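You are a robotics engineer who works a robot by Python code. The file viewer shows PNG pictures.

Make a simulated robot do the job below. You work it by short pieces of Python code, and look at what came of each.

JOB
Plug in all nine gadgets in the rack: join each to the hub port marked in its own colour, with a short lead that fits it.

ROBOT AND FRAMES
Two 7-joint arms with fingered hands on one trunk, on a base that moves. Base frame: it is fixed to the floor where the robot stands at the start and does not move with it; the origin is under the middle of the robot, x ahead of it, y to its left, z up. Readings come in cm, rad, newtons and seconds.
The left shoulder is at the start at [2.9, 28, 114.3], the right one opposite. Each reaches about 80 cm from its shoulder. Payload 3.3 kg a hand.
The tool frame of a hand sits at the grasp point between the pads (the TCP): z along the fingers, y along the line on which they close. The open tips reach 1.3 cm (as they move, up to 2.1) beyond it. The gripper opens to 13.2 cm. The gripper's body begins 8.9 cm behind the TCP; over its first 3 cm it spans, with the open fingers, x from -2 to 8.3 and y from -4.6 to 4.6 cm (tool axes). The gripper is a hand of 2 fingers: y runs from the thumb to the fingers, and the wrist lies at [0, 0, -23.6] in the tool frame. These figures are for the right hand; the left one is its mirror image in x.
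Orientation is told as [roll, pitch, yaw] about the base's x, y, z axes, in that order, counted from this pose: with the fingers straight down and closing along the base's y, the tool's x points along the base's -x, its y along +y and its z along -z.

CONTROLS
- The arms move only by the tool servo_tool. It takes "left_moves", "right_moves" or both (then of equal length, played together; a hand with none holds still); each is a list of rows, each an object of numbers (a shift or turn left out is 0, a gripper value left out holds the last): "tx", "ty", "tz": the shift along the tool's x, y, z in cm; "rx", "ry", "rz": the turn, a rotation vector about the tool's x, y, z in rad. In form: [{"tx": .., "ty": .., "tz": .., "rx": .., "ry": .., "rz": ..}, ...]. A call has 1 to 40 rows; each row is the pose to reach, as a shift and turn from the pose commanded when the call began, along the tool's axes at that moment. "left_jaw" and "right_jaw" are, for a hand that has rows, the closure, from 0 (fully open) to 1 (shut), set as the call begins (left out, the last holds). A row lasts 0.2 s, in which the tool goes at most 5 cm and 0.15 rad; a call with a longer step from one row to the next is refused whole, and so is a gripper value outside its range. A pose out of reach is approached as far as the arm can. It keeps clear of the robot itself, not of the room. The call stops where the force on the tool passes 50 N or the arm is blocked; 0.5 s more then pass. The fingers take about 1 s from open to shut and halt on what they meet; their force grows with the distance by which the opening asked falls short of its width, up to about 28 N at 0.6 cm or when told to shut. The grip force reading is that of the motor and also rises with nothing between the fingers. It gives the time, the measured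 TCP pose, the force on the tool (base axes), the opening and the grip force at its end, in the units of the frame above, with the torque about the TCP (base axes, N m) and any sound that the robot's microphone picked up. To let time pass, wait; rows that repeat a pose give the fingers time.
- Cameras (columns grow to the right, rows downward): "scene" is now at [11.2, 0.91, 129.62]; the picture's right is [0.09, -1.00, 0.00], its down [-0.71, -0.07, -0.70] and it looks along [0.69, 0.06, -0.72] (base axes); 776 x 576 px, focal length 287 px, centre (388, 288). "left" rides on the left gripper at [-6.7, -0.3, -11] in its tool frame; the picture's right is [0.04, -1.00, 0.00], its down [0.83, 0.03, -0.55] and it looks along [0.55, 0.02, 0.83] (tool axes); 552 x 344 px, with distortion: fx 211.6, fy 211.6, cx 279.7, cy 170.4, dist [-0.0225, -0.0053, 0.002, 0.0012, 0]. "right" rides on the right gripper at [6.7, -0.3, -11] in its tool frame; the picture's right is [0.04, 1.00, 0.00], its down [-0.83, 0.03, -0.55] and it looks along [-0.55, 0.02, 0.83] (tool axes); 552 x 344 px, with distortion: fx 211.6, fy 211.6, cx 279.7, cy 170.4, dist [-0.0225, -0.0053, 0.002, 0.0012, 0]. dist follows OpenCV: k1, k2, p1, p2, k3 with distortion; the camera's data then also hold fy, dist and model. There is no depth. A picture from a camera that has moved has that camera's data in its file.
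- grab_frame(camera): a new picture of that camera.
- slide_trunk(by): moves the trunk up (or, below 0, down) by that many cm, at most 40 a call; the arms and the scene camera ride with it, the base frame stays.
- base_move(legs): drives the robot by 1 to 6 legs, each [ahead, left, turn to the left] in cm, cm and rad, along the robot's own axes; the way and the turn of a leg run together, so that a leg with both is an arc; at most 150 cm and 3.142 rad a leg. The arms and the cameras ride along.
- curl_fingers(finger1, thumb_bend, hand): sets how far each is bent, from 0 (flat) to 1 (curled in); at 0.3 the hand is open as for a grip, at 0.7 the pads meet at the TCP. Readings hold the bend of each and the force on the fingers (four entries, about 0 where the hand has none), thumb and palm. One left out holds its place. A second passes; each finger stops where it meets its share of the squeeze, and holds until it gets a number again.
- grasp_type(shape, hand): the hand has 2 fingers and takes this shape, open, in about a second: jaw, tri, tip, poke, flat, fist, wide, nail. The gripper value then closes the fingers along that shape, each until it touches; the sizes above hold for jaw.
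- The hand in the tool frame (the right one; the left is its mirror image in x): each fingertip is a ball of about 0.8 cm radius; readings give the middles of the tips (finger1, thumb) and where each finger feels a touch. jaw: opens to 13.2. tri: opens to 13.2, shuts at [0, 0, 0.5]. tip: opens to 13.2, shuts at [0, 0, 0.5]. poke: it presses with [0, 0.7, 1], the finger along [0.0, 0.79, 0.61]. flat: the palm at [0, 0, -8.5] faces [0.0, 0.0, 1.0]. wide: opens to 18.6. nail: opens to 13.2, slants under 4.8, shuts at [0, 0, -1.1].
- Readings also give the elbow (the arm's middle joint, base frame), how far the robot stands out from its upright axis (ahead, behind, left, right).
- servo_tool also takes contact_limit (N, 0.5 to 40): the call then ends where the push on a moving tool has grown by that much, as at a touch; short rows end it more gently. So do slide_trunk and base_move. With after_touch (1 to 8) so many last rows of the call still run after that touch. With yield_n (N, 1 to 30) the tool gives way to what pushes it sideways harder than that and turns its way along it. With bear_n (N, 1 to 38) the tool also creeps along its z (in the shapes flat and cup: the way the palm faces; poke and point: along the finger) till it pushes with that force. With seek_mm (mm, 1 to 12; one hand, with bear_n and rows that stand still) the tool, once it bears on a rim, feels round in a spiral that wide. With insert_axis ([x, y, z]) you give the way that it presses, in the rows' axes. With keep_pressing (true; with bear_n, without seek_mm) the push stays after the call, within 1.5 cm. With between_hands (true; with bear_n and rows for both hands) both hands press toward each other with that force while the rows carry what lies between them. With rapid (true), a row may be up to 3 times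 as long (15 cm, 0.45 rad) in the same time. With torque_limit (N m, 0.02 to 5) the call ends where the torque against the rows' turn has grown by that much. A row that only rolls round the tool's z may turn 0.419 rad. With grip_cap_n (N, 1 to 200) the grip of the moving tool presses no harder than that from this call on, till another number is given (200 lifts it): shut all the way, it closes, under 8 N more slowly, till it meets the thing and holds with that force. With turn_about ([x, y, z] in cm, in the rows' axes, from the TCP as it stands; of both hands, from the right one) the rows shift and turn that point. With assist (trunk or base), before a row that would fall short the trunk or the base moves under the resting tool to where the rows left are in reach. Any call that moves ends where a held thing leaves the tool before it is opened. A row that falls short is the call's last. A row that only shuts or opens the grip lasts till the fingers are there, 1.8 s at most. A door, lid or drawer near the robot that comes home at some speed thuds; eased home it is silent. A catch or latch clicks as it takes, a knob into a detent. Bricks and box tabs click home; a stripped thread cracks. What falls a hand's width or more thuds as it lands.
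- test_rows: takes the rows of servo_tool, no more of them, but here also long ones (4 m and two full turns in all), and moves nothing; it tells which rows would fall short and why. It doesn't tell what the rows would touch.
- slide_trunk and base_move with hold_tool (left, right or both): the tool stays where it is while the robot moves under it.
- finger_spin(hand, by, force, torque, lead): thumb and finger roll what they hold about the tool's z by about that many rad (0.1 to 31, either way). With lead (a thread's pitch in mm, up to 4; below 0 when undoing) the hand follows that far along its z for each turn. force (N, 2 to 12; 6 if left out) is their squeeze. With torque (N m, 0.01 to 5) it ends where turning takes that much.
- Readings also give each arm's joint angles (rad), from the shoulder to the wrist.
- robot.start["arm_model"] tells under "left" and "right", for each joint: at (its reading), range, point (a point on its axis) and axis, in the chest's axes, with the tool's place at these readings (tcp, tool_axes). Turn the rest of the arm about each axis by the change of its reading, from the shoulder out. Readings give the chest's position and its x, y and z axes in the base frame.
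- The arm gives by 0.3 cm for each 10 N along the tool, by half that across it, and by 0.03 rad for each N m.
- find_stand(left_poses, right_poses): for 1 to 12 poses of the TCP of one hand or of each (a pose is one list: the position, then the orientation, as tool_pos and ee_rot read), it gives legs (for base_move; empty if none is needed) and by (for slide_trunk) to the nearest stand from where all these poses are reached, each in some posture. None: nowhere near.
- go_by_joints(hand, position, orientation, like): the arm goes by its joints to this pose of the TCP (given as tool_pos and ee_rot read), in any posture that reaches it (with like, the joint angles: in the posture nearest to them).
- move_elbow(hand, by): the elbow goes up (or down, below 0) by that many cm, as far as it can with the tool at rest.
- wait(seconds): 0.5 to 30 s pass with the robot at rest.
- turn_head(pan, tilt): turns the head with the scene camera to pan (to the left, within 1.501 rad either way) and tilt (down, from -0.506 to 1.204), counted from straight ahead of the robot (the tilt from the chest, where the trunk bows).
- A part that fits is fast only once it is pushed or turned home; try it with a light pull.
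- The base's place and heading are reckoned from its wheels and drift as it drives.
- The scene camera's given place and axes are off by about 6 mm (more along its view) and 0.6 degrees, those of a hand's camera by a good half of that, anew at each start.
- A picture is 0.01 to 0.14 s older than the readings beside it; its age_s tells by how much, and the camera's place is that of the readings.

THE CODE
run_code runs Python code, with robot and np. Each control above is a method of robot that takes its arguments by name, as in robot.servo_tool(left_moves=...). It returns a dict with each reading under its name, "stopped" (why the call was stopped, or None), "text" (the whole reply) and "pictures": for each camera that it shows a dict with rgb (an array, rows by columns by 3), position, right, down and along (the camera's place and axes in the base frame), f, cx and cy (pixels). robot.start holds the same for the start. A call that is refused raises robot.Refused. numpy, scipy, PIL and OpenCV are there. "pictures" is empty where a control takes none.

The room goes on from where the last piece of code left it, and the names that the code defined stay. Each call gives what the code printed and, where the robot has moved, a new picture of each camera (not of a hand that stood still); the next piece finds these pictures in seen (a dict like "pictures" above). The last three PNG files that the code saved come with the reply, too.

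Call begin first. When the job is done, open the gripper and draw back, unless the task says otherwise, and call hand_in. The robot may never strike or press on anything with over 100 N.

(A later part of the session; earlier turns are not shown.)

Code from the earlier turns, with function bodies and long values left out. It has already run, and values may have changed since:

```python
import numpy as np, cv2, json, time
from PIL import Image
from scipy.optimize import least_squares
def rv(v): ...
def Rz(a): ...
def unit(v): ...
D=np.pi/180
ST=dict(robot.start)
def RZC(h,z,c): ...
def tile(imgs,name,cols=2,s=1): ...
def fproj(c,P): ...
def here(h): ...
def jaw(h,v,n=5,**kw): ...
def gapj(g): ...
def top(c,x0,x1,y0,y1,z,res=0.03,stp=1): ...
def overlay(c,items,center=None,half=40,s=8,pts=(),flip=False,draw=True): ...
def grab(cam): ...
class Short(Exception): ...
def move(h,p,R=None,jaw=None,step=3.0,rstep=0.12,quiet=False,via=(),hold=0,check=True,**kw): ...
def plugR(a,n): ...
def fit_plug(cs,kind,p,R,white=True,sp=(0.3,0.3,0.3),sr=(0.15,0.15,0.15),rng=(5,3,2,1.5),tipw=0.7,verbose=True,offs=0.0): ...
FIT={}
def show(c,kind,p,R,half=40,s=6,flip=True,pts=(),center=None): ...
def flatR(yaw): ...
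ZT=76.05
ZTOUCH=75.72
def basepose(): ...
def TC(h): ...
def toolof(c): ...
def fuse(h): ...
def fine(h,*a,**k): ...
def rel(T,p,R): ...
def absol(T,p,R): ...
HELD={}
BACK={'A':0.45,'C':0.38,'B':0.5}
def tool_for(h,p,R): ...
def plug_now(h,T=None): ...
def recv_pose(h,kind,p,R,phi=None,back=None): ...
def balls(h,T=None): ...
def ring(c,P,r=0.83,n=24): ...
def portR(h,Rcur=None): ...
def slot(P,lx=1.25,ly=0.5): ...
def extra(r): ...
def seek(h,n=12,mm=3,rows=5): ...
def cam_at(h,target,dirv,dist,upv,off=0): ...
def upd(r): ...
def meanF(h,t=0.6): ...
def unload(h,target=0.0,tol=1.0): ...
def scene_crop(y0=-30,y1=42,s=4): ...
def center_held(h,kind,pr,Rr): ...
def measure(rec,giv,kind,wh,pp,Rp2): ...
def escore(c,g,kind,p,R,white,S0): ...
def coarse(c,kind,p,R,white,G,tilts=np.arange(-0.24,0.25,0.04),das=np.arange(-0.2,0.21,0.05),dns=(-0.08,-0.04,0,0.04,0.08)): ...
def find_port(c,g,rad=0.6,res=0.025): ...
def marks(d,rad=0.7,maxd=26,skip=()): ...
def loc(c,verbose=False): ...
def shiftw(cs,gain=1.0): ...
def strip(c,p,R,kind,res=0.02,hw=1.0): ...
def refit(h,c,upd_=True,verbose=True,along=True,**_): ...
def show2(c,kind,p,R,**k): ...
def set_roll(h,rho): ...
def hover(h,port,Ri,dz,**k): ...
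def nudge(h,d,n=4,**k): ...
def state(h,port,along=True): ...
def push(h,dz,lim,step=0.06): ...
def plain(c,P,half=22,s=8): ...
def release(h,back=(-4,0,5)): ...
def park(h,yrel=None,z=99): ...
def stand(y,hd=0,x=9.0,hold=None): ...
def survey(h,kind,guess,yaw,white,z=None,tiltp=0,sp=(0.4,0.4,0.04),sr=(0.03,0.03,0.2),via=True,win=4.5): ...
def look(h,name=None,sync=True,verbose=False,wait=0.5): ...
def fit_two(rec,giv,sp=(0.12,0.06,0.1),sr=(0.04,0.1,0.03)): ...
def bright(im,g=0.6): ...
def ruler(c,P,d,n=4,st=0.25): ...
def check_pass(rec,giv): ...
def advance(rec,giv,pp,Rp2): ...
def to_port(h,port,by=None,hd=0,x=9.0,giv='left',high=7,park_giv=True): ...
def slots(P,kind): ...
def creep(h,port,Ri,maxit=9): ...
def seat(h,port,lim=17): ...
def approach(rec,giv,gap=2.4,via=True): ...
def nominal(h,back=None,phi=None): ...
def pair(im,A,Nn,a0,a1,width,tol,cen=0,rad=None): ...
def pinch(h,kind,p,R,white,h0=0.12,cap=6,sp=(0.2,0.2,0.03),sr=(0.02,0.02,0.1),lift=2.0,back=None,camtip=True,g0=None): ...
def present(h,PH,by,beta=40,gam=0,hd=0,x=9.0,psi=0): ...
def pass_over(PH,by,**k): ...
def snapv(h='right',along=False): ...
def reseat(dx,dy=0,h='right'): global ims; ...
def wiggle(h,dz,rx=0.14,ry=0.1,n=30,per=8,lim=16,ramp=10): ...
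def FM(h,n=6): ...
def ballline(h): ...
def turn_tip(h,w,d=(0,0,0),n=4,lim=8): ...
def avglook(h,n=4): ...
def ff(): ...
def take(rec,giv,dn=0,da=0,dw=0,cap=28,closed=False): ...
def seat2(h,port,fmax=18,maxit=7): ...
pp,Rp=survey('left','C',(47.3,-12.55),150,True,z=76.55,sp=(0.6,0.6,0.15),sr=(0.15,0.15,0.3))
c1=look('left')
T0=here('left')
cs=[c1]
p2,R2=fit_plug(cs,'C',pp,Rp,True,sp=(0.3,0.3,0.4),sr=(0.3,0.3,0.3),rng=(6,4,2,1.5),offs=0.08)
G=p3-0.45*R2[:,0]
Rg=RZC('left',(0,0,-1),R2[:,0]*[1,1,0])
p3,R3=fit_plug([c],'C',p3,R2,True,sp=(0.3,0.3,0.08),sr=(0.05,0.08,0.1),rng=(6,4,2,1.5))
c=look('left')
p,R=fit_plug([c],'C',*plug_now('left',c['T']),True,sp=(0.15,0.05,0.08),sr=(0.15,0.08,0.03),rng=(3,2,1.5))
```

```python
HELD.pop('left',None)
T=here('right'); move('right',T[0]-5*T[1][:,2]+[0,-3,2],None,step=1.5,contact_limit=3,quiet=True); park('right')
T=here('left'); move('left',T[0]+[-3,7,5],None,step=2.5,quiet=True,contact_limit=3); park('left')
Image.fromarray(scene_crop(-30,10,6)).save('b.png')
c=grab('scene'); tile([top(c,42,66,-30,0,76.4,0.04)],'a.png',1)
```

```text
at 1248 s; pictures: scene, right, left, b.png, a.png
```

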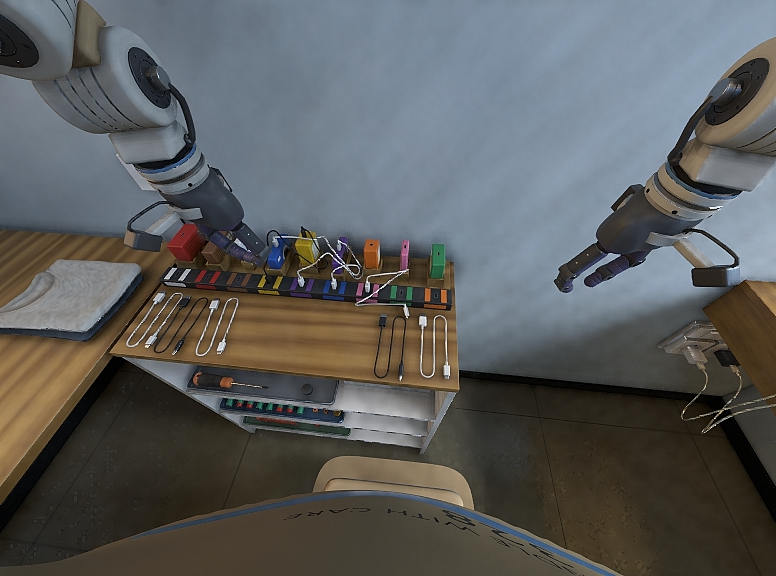

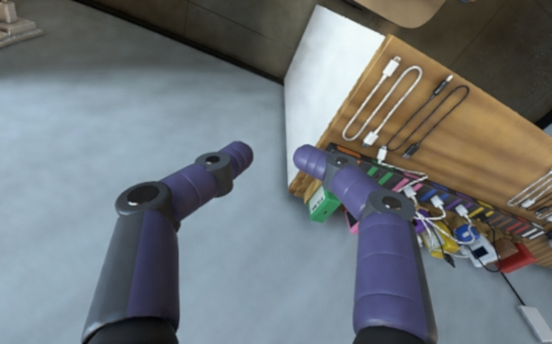

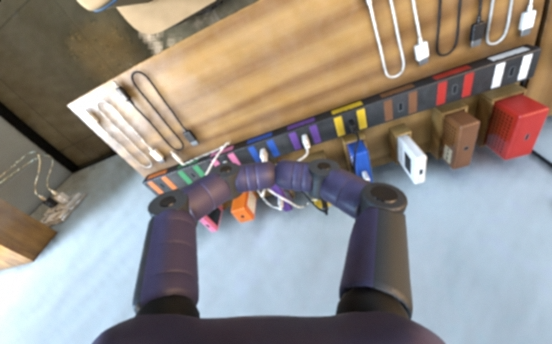

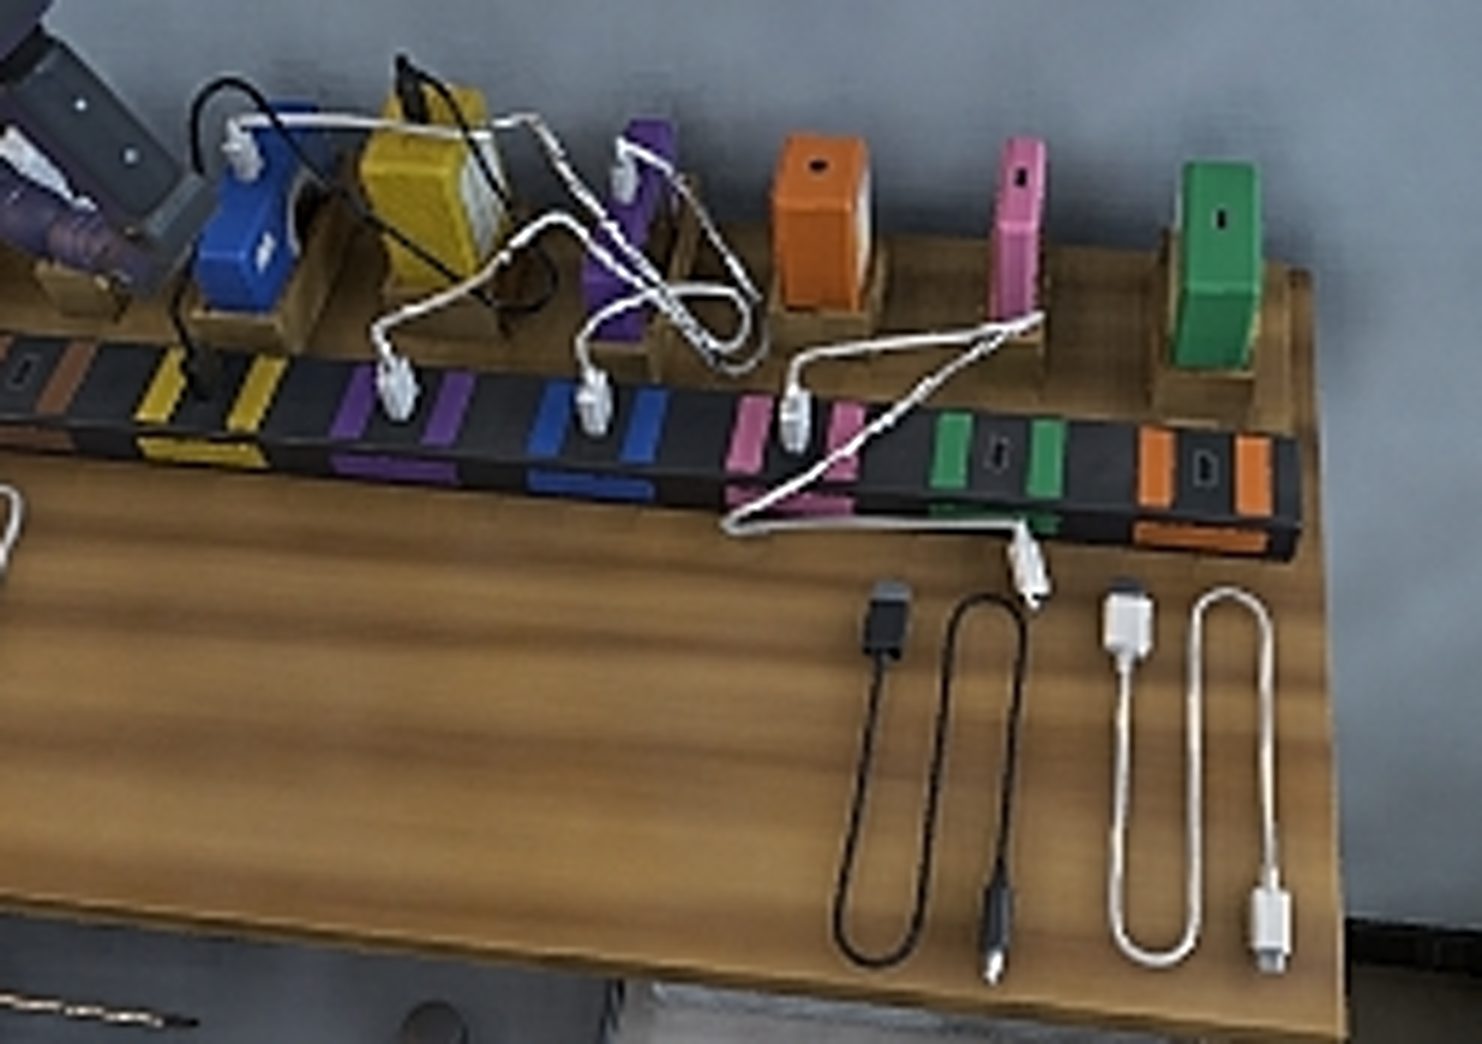

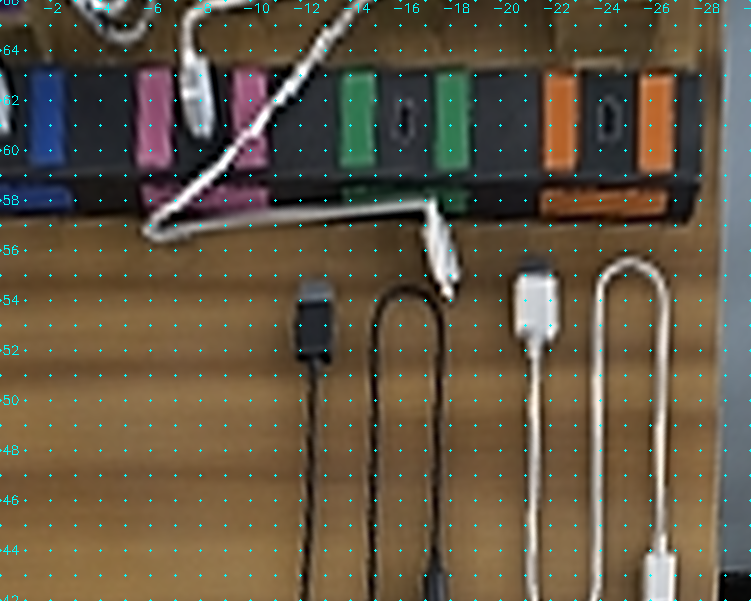

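```python
stand(-28)
jaw('left',gapj(1.7),n=3,quiet=True)
cs=[]
for yaw in (180,135,225):
    Rg=RZC('left',(0,0,-1),(np.cos(yaw*D),np.sin(yaw*D),0))
    try:
        move('left',(54.3,-18.5,82),Rg,step=2.5,contact_limit=3,quiet=True,via=[((50,-18.5,90),Rg)] if yaw==180 else []); cs.append(look('left'))
    except Short as e: print('short',yaw,e)
P=np.array([55.3,-18.4,76.8])
tile([overlay(c,[('C',P,np.eye(3))],center=P,half=40,s=6,flip=False,draw=False) for c in cs],'a.png',3)
print([c['nm'] for c in cs])
```

```text
base [  8.972 -28.164  -0.004] None
[2, 4, 4]
at 1283 s; pictures: scene, right, left, a.png
```

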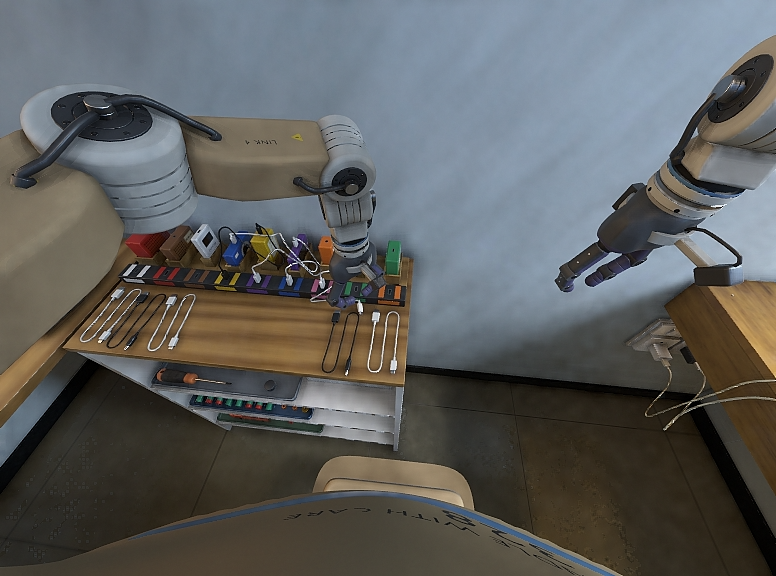

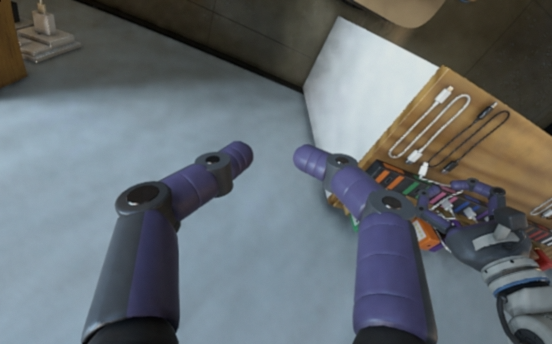

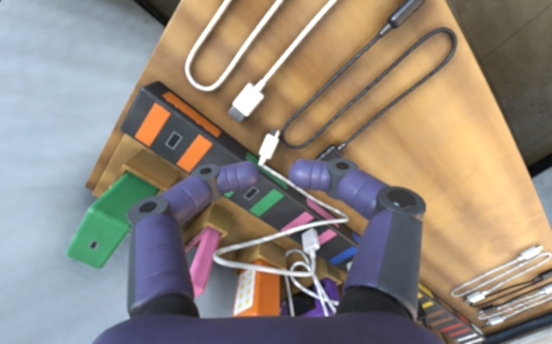

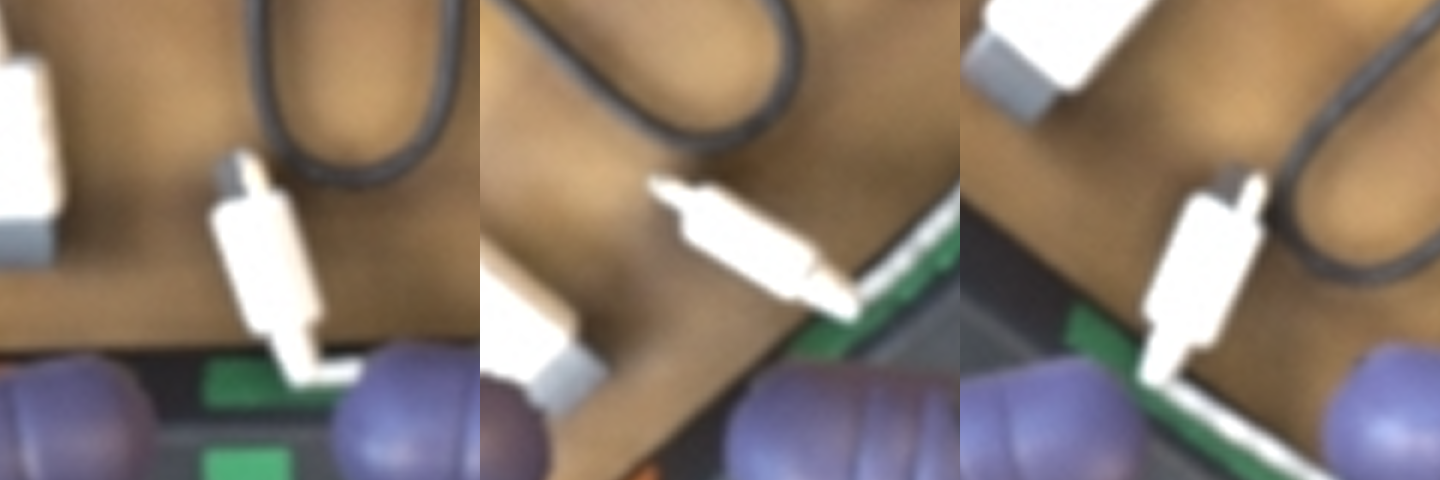

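```python
def tri_px(cs,P,pix,half=40,s=6):
    uv=[fproj(c,P)[0]+np.array(q)/s-half for c,q in zip(cs,pix)]
    s_=least_squares(lambda X:np.concatenate([fproj(c,X)[0]-u for c,u in zip(cs,uv)]),P); return s_.x,np.abs(s_.fun).max()
hg,e1=tri_px(cs,P,[(302,378),(370,310),(192,375)]); tp,e2=tri_px(cs,P,[(232,158),(175,180),(283,170)])
print(hg,e1,tp,e2,np.linalg.norm(hg-tp))
a=unit(tp-hg); best=[]
for roll in (40,65,90,-50):
    n0=unit(np.array([0,0,1.])-a*a[2]); R0=plugR(a,rv(a*roll*D)@n0)
    p2,R2=fit_plug(cs,'C',tp-0.6*a,R0,True,sp=(0.3,0.3,0.3),sr=(0.3,0.15,0.15),rng=(5,3,2,1.5),offs=0.08); best.append((p2,R2,FIT['offs'].copy()))
tile([show(c,'C',p2+o[i],R2,s=5,flip=False,half=30) for p2,R2,o in best for i,c in enumerate(cs)],'a.png',6)
```

```text
[ 57.176 -17.654  77.531] 0.775896906404796 [ 54.195 -18.504  76.326] 0.7229109003064309 3.325413967627074
fit C p [ 54.714 -18.344  76.831] a [-0.925 -0.29  -0.245] n [-0.338  0.333  0.88 ] d [-0.089  0.167  0.217 -0.273 -0.091  0.087] pts [63, 52, 64] rms 0.36 offs [-0.041 -0.117  0.015  0.011 -0.047 -0.007]
fit C p [ 54.71  -18.338  76.828] a [-0.917 -0.284 -0.281] n [-0.37   0.338  0.865] d [-0.086  0.239  0.132 -0.694 -0.046  0.078] pts [66, 53, 65] rms 0.35 offs [-0.02  -0.079  0.011  0.002 -0.055 -0.009]
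fit C p [ 54.641 -18.103  76.821] a [-0.942 -0.217 -0.256] n [-0.209  0.976 -0.06 ] d [-0.082  0.266  0.263  0.077 -0.045  0.113] pts [40, 67, 41] rms 0.44 offs [-0.029 -0.152  0.023  0.002 -0.09  -0.019]
fit C p [ 54.669 -18.285  76.839] a [-0.905 -0.266 -0.333] n [ 0.023 -0.81   0.585] d [-0.067 -0.275  0.125 -0.031 -0.026 -0.019] pts [65, 66, 62] rms 0.34 offs [-0.032 -0.032 -0.023  0.031 -0.114 -0.015]
at 1283 s; pictures: a.png
```

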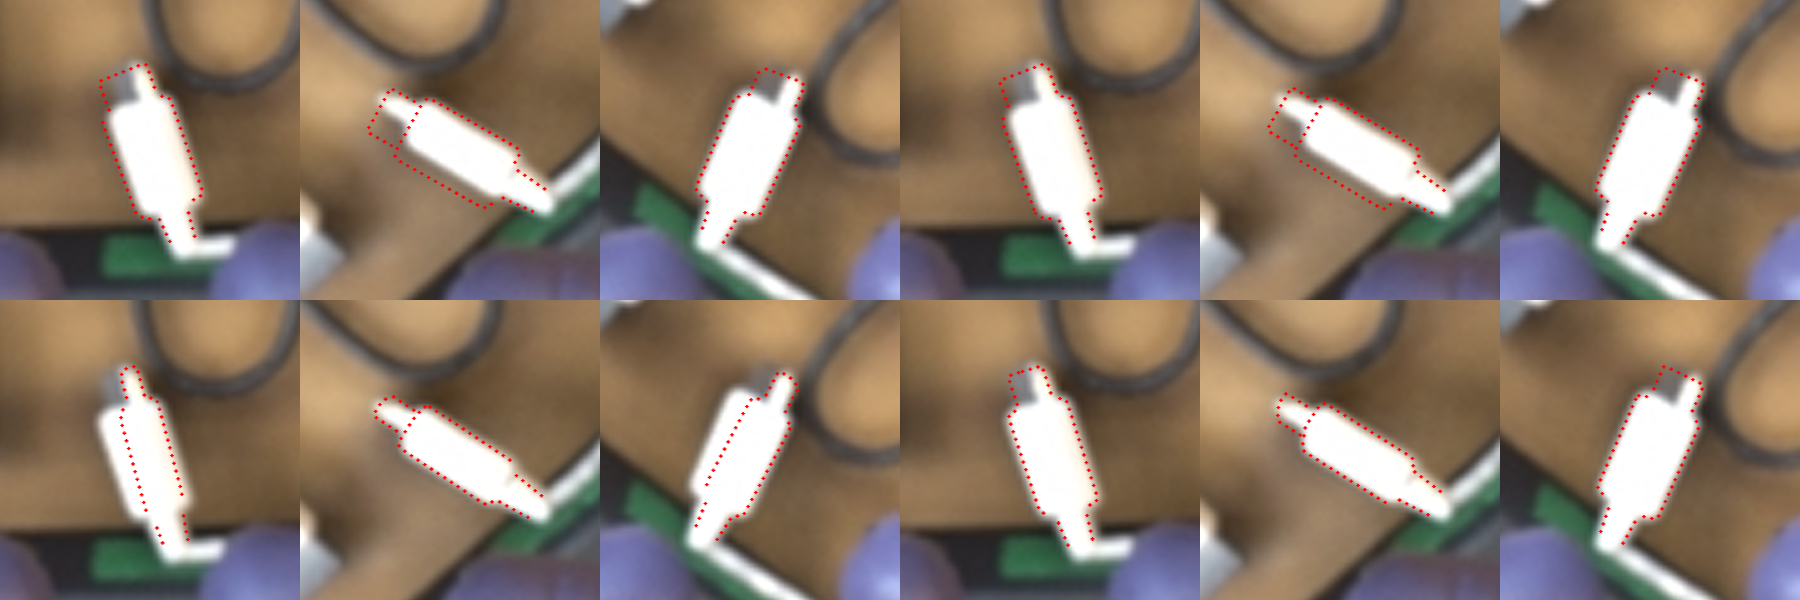

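```python
pC,RC=best[3][0],best[3][1]
p=np.array([53.8,-13.1,ZT+0.375]); R=flatR(0); G=p-1.0*R[:,0]; Rg=RZC('left',(0,0,-1),(-1,0,0))
move('left',(G[0],G[1],79.5),Rg,via=[((52.5,-16,82),Rg)],step=2,contact_limit=3,jaw=gapj(2.1),quiet=True)
c=look('left'); p,R=fit_plug([c],'A',p,R,False,sp=(0.4,0.4,0.04),sr=(0.03,0.03,0.2),rng=(6,4,2,1.5))
tile([bright(show(c,'A',p,R,s=5,flip=False),0.7),top(c,G[0]-4.5,G[0]+4.5,G[1]-5.5,G[1]+5.5,76.4,9/400)],'a.png',2)
print(BACK)
```

```text
fit A p [ 53.908 -13.043  76.403] a [ 0.999 -0.048 -0.006] n [0.006 0.002 1.   ] d [ 0.108  0.057 -0.022 -0.002  0.006 -0.048] pts [97] rms 0.27 offs 
{'A': 0.45, 'C': 0.38, 'B': 0.5}
at 1293 s; pictures: scene, left, a.png
```

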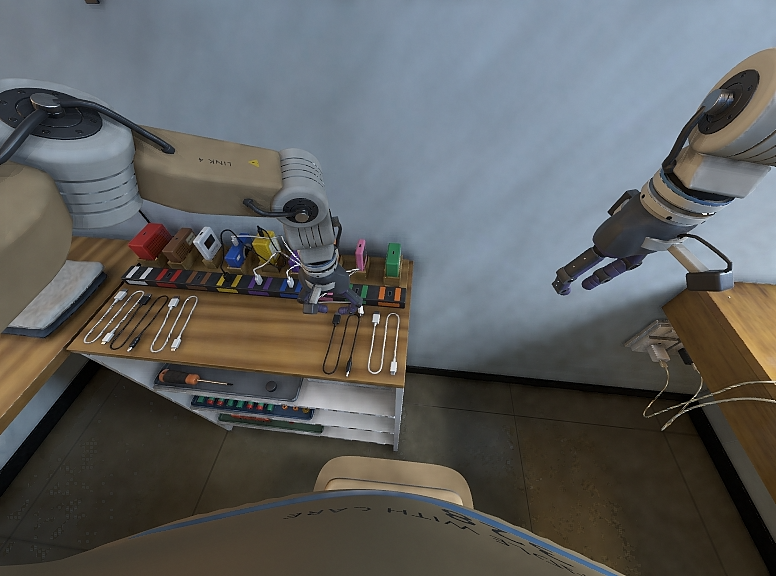

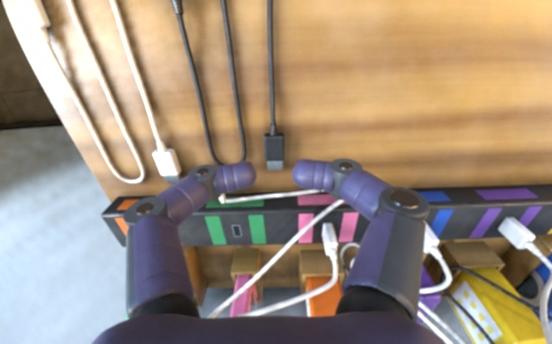

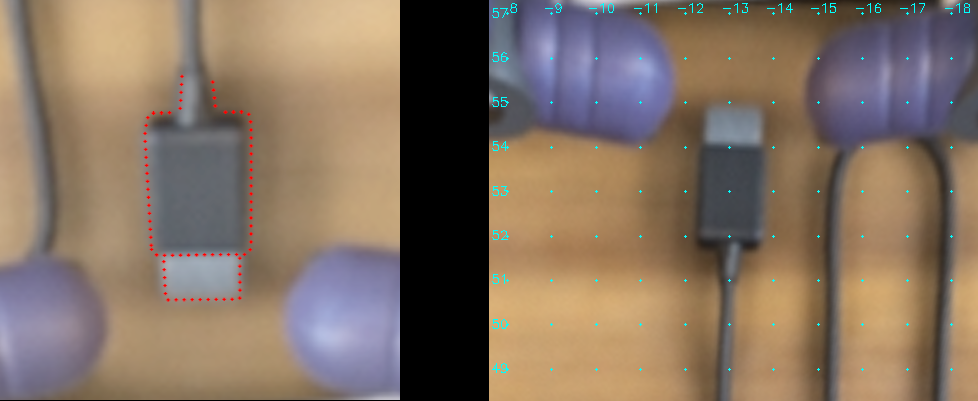

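```python
pinch('left','A',p,R,False,h0=0.22,back=1.0,camtip=False,lift=1.5)
T=here('left')
move('left',(51.5,7,T[0][2]+0.5),None,via=[((51.5,-10,T[0][2]+0.5),None)],step=1.0,contact_limit=3)
print(ST['left_finger forces'])
Image.fromarray(scene_crop(-30,20,5)).save('b.png')
```

```text
before closing [ 0.899 -0.178 -0.496] tcp z 75.88
held [ 0.896 -0.066 -0.465] [0.998 0.007 0.06 ] gap 1.15 [3.8, 0.0, 0.0, 0.0, 3.7, 0.0] [[0.01, 0.71, -0.87], [-0.06, -0.8, -0.87]]
left pos [51.53  6.95 77.96] rot [0.004 0.003 3.113] F [0.5, 0.0, 0.0] gap 1.0 grip 6.2 q [ 1.73  0.68 -2.19  1.52 -1.03  0.12  0.82] | stop: None
[4.4, 0.0, 0.0, 0.0, 4.6, 0.1]
at 1324 s; pictures: scene, left, a.png, b.png
```

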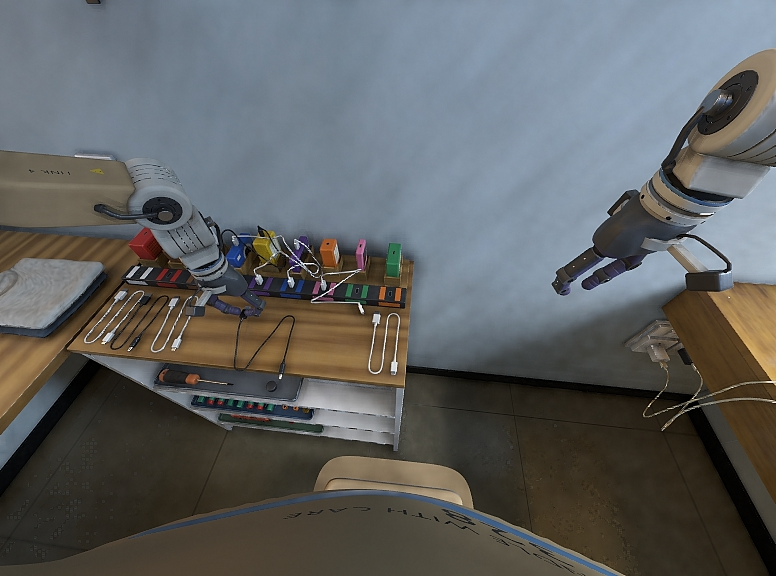

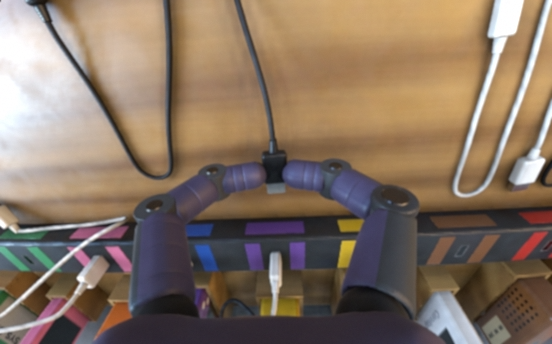

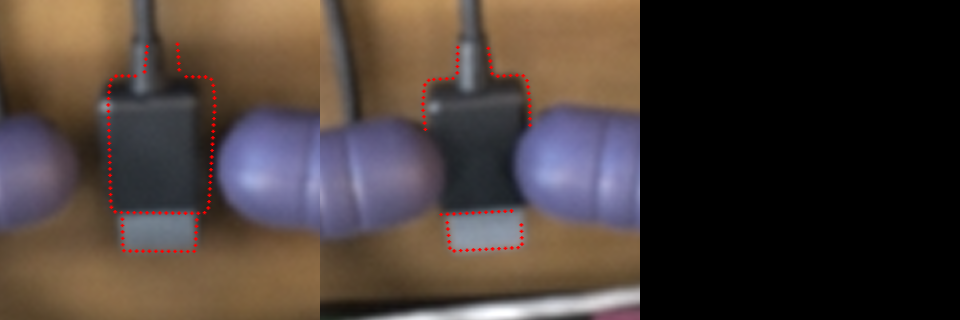

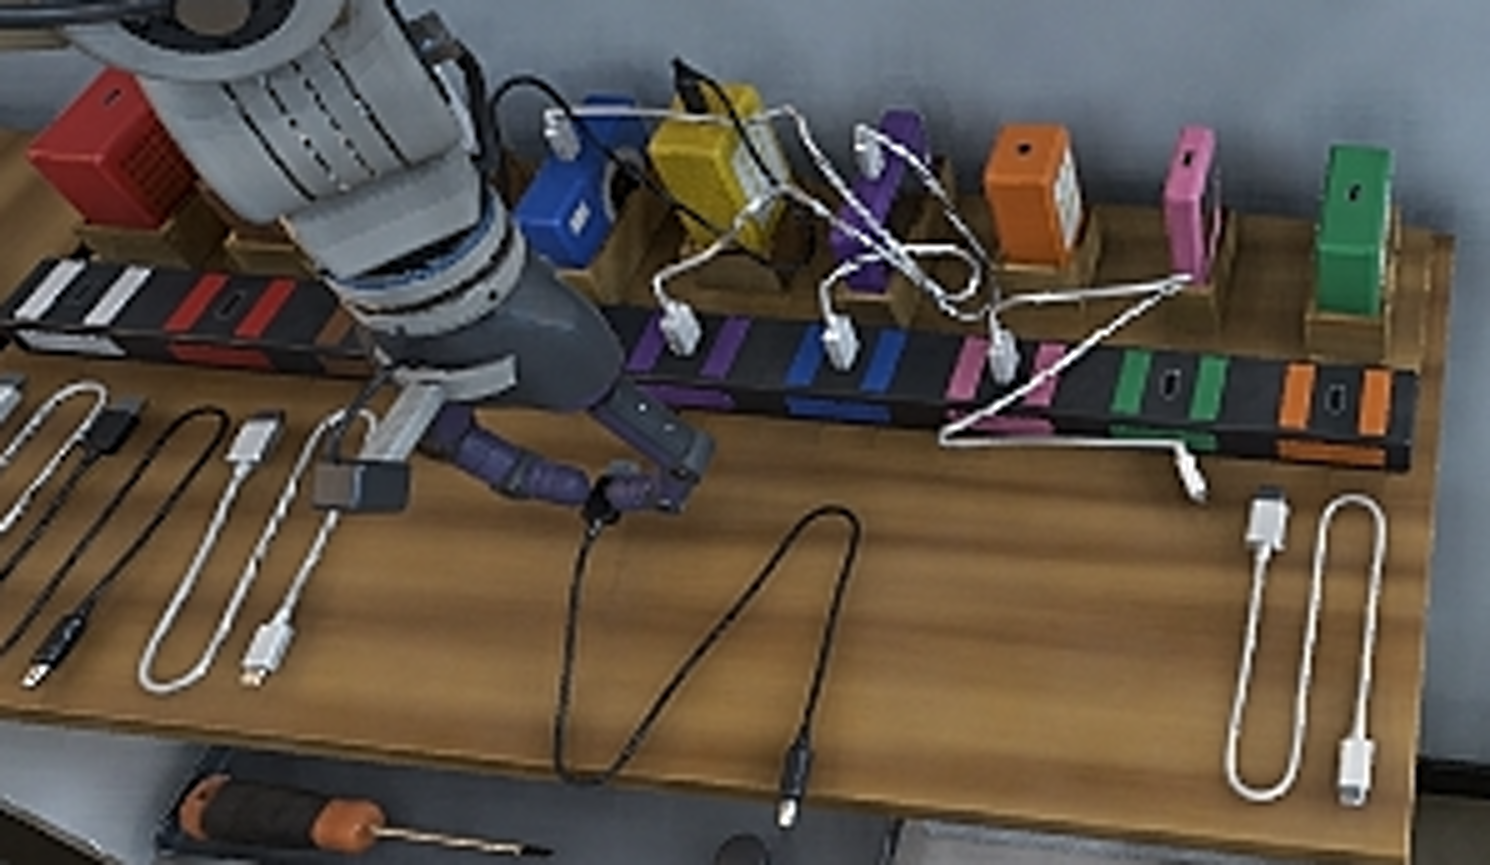

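```python
T=here('left')
move('left',(54.4,8.5,T[0][2]-0.5),None,step=0.8,contact_limit=3,quiet=True)
look('left')
fine('left',(54.4,8.5,ZTOUCH+0.22),None,step=0.25,contact_limit=1.5)
jaw('left',gapj(2.3),n=4,quiet=True); HELD.pop('left')
T=here('left'); move('left',T[0]+[0,0,4],None,step=1,quiet=True); c=look('left')
move('left',(50,-5,88),None,step=2.5,quiet=True)
Image.fromarray(scene_crop(-30,20,5)).save('b.png')
```

```text
left pos [54.34  8.57 76.3 ] rot [0.004 0.003 3.113] F [-0.3, -0.7, 0.5] gap 0.99 grip 6.0 q [ 1.67  0.62 -2.21  1.3  -1.    0.2   0.7 ] | stop: stopped in row 7 (left hand): the force on the tool changed by as much as was asked; the commanded pose now lies on the row's line, as far along as the tool got
at 1334 s; pictures: scene, left, b.png
```

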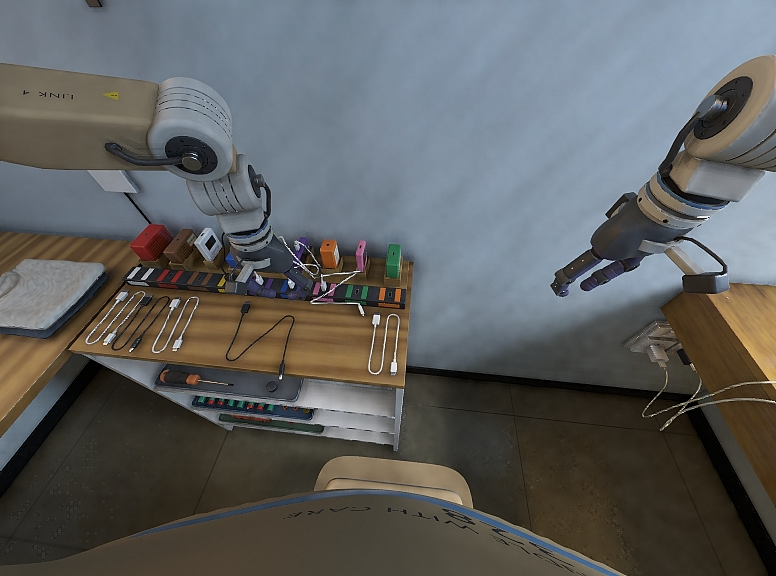

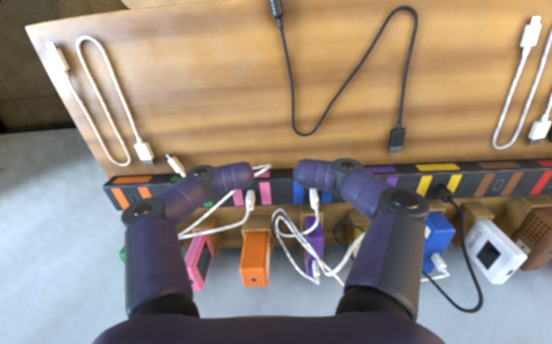

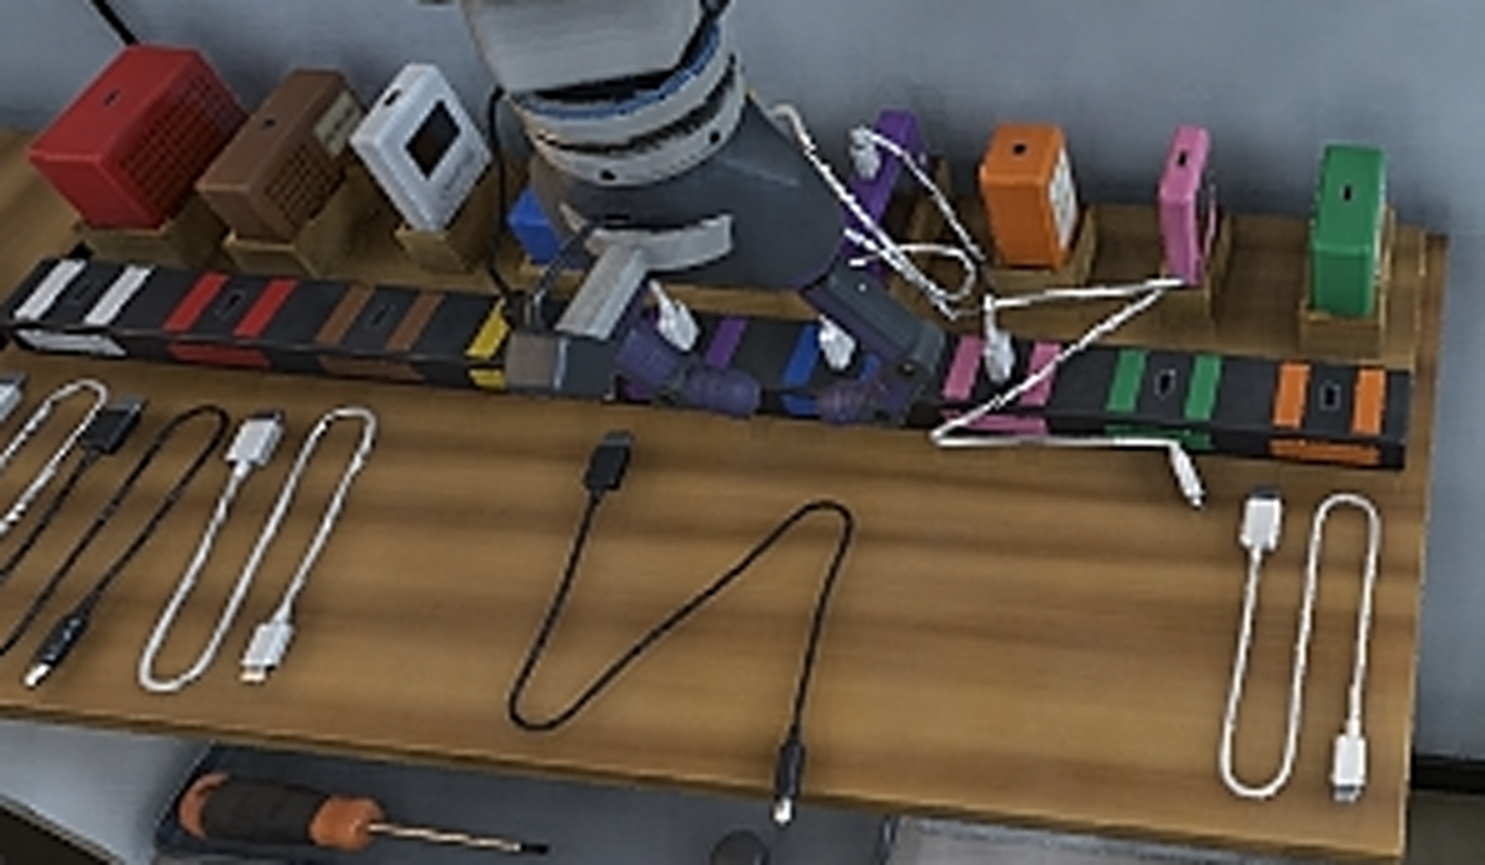

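```python
Rg=RZC('left',(0,0,-1),(-1,0,0))
G=pC-0.45*RC[:,0]
move('left',(G[0],G[1],79.8),Rg,via=[((54,G[1],84),Rg)],step=2,contact_limit=3,jaw=gapj(1.7),quiet=True)
c=look('left'); p,R=fit_plug([c],'C',pC,RC,True,sp=(0.2,0.2,0.1),sr=(0.1,0.05,0.05),rng=(5,3,2,1.5)); i0=show(c,'C',p,R,flip=False,s=5)
G=p-0.45*R[:,0]; print(G)
fine('left',(G[0],G[1],76.35),Rg,via=[((G[0],G[1],77.5),Rg)],step=0.25,contact_limit=1.5)
c=look('left'); p,R=fit_plug([c],'C',p,R,True,sp=(0.2,0.2,0.1),sr=(0.1,0.05,0.05),rng=(5,3,2,1.5))
tile([i0,show(c,'C',p,R,flip=False,s=5)],'a.png',2)
```

```text
fit C p [ 54.901 -18.593  76.687] a [-0.845 -0.452 -0.287] n [ 0.302 -0.845  0.441] d [-0.077  0.372  0.166 -0.254 -0.19   0.066] pts [66] rms 0.28 offs 
[ 55.281 -18.39   76.816]
left pos [ 55.43 -18.55  76.38] rot [-0.006 -0.001 -3.138] F [0.4, -1.0, 1.0] gap 1.63 grip 0.1 q [ 1.55 -0.11 -2.1   0.9  -1.12  0.27  1.1 ] | stop: None
fit C p [ 54.95  -18.631  76.623] a [-0.833 -0.476 -0.282] n [ 0.412 -0.874  0.258] d [-0.006  0.087  0.018 -0.215 -0.027  0.005] pts [75] rms 0.31 offs
at 1347 s; pictures: scene, left, a.png
```

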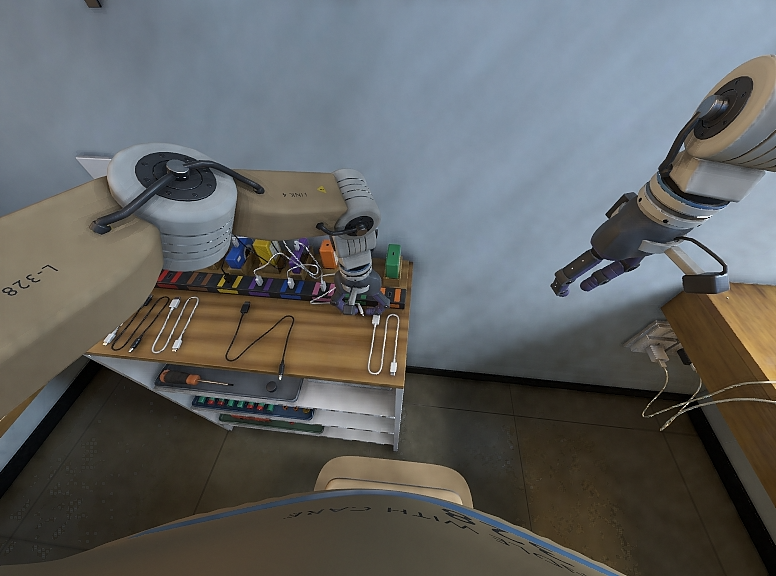

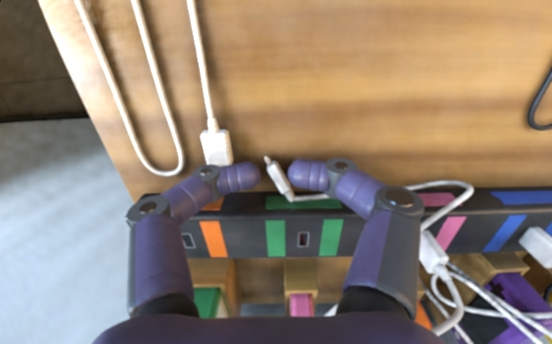

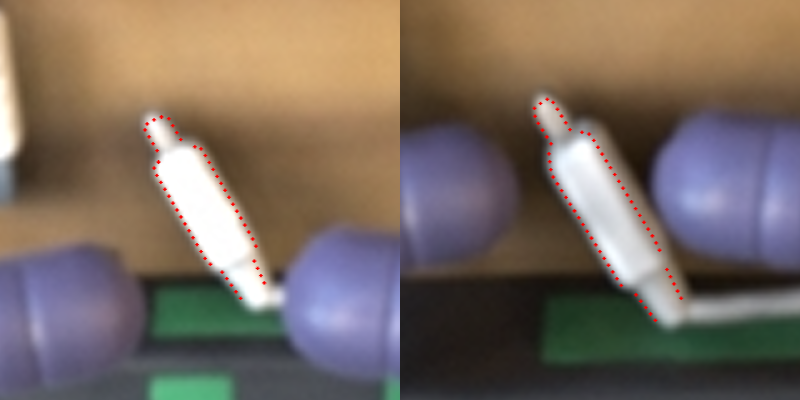

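```python
T=here('left'); fine('left',T[0]+[0.1,0.2,0],Rz(0.12)@T[1],step=0.2,contact_limit=1.5,quiet=True)
jaw('left',1.0,n=6,grip_cap_n=6,quiet=True); print(ST['left_finger_gap'],ST['left_finger forces'],ST.get('left_touch'))
T=here('left'); fine('left',T[0]+[-1.5,0.3,1.2],None,step=0.4,contact_limit=2,quiet=True); c=look('left'); i0=overlay(c,[('C',P,np.eye(3))],center=c['T'][0],half=40,s=5,flip=False,draw=False)
print(ST['left_finger forces'])
Rg=RZC('left',(0,0,-1),(np.cos(150*D),np.sin(150*D),0))
move('left',(48.2,-12,77.3),Rg,step=0.8,rstep=0.08,contact_limit=2); c=look('left'); print(ST['left_finger forces'])
tile([i0,overlay(c,[('C',P,np.eye(3))],center=c['T'][0],half=40,s=5,flip=False,draw=False)],'a.png',2)
```

```text
0.32 [4.3, 0.0, 0.0, 0.0, 4.8, 0.1] [[-0.11, 0.29, -0.83], [0.11, -0.38, -0.97]]
[4.2, 0.0, 0.0, 0.0, 4.3, 0.1]
left pos [ 48.41 -12.03  77.25] rot [-0.001 -0.003  2.618] F [0.4, 1.1, 0.1] gap 0.29 grip 5.5 q [ 1.68  0.22 -2.11  1.6  -1.05  0.06  0.86] | stop: None
[4.7, 0.0, 0.0, 0.1, 4.9, 0.1]
at 1357 s; pictures: scene, left, a.png
```

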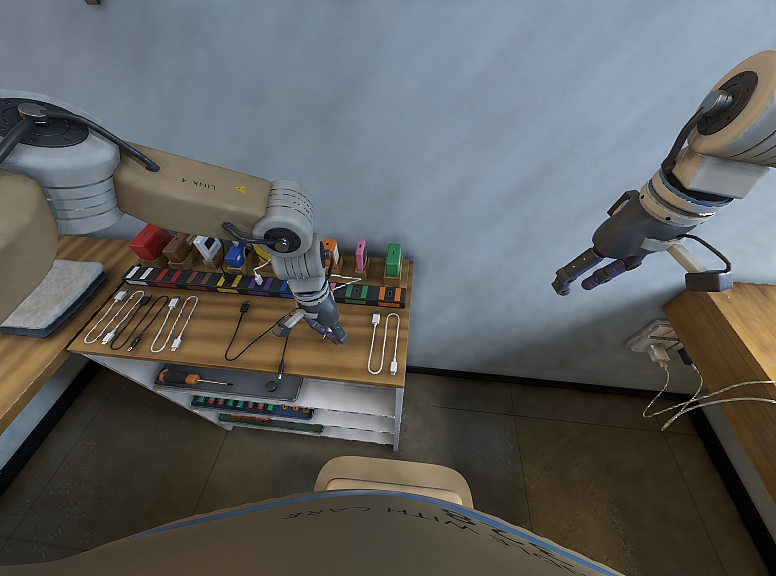

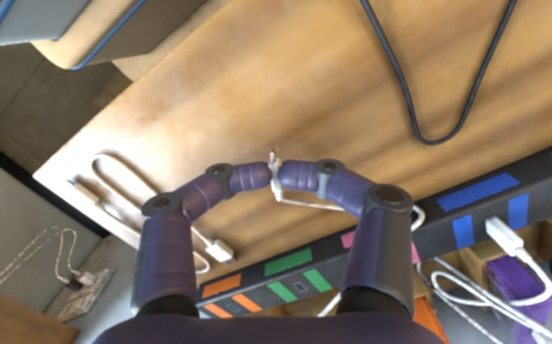

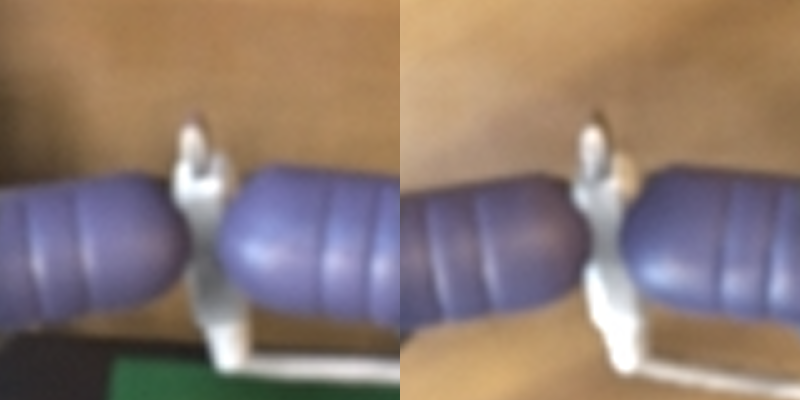

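```python
T=here('left'); fine('left',(T[0][0],T[0][1],76.1),None,step=0.12,contact_limit=1.0)
c=look('left'); i0=overlay(c,[('C',P,np.eye(3))],center=c['T'][0],half=40,s=5,flip=False,draw=False)
jaw('left',gapj(1.0),n=3,quiet=True); c=look('left'); i1=overlay(c,[('C',P,np.eye(3))],center=c['T'][0],half=40,s=5,flip=False,draw=False)
jaw('left',gapj(2.2),n=4,quiet=True); c=look('left'); i2=overlay(c,[('C',P,np.eye(3))],center=c['T'][0],half=40,s=5,flip=False,draw=False)
tile([i0,i1,i2],'a.png',3)
```

```text
left pos [ 48.33 -12.05  76.23] rot [-0.001 -0.003  2.618] F [0.5, -0.1, 0.8] gap 0.36 grip 5.4 q [ 1.66  0.22 -2.12  1.58 -1.03  0.04  0.84] | stop: stopped in row 10 (left hand): the force on the tool changed by as much as was asked; the commanded pose now lies on the row's line, as far along as the tool got
at 1363 s; pictures: scene, left, a.png
```

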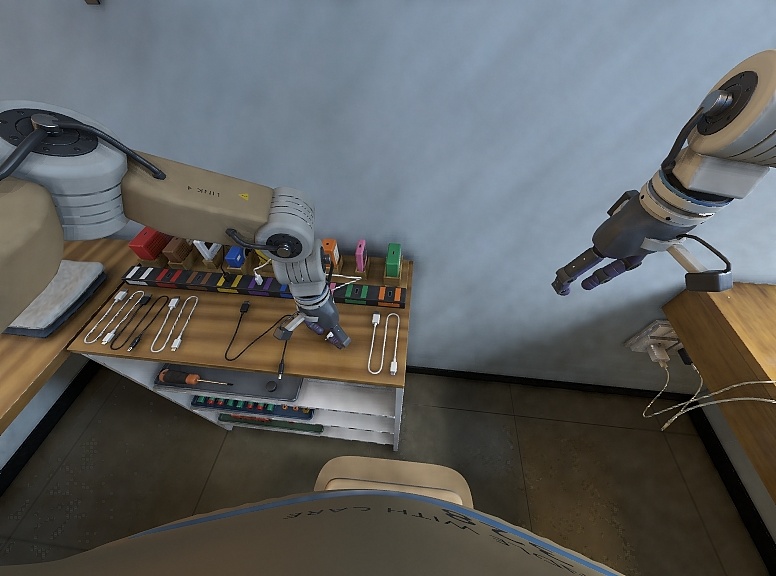

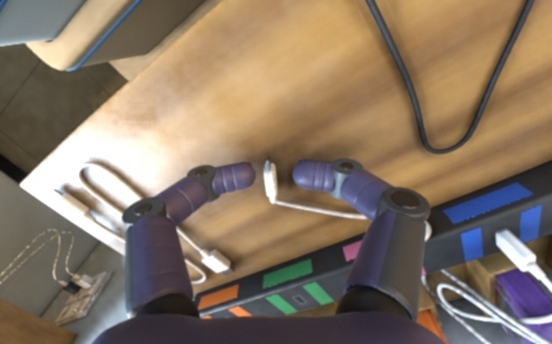

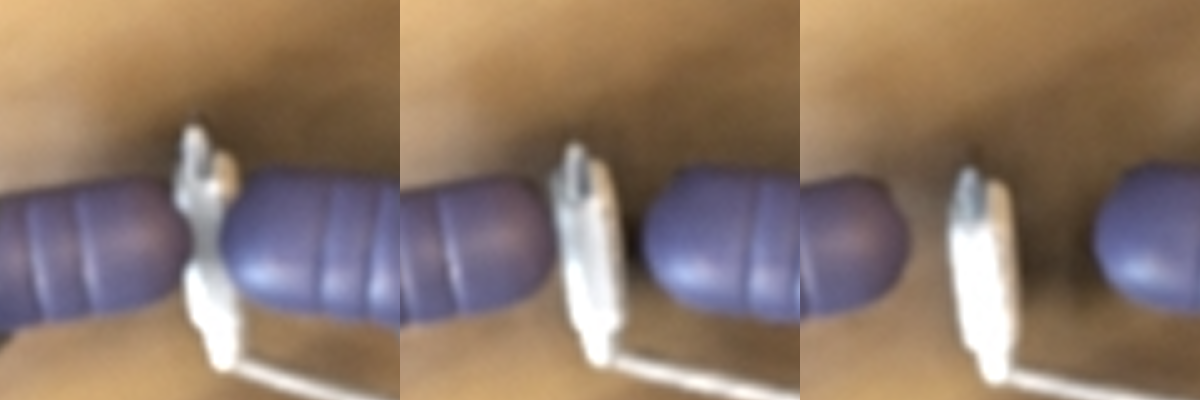

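```python
T=here('left'); fine('left',(T[0][0],T[0][1],76.72),None,step=0.2,quiet=True); T=here('left'); ims=[]
for d in (1.3,1.9,2.4):
    fine('left',T[0]+d*T[1][:,1],None,step=0.2,contact_limit=1.5,quiet=True); c=look('left'); ims.append(overlay(c,[('C',P,np.eye(3))],center=c['T'][0],half=40,s=5,flip=False,draw=False))
tile(ims,'a.png',3)
```

```text
at 1370 s; pictures: scene, left, a.png
```

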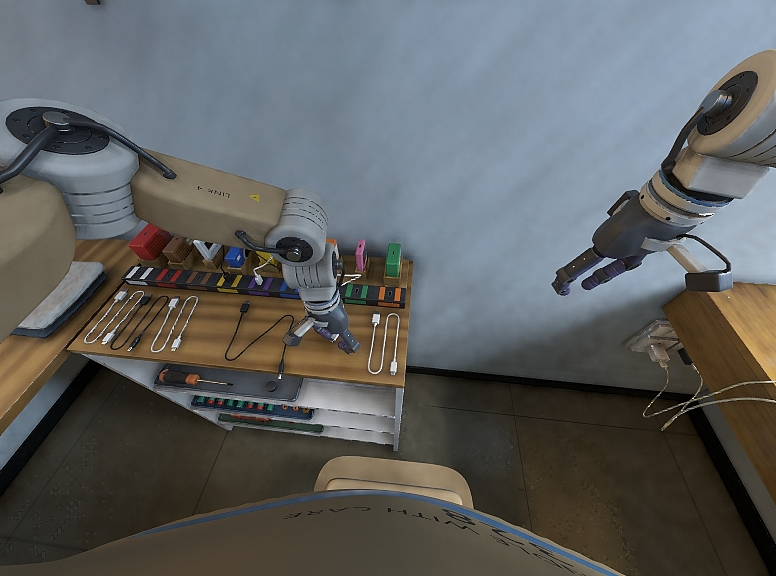

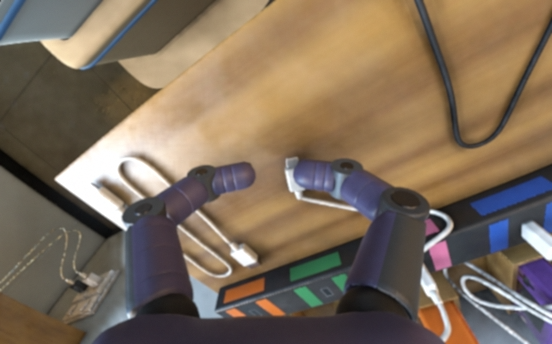

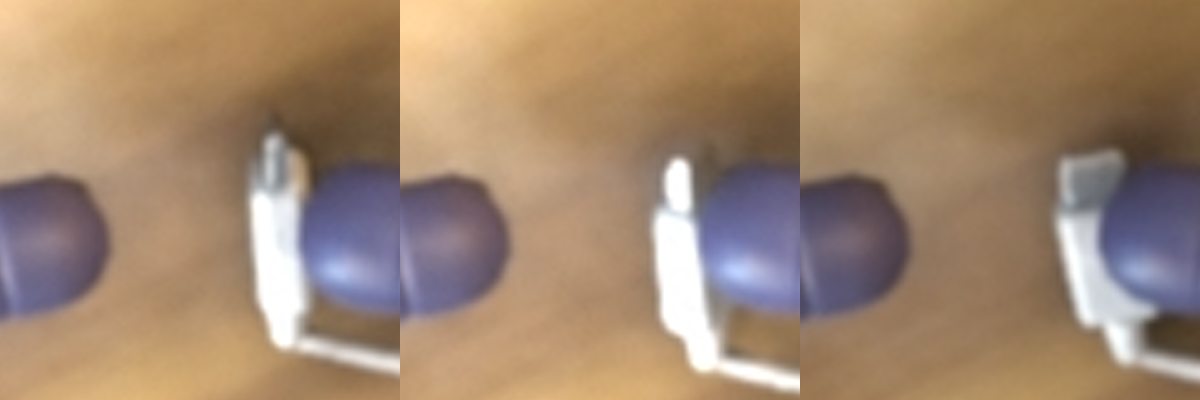

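```python
T=here('left'); g=T[0]-1.15*T[1][:,1]
move('left',T[0]+[0,0,2.8],None,step=0.6,quiet=True)
pp,Rp=survey('left','C',(g[0]-0.3,g[1]+0.2),155,True,via=False,sp=(0.6,0.6,0.06),sr=(0.15,0.1,0.3))
```

```text
left pos [ 47.63 -13.13  79.8 ] rot [-0.004 -0.006  2.698] F [-0.5, -0.1, -0.1] gap 2.08 grip 0.0 q [ 1.71  0.22 -2.03  1.64 -1.14  0.07  0.97] | stop: None
fit C p [ 47.843 -13.16   76.383] a [-0.93   0.346 -0.126] n [-0.147 -0.036  0.988] d [-0.641  0.023  0.023 -0.09   0.123  0.086] pts [66] rms 0.26 offs
at 1376 s; pictures: scene, left, a.png
```

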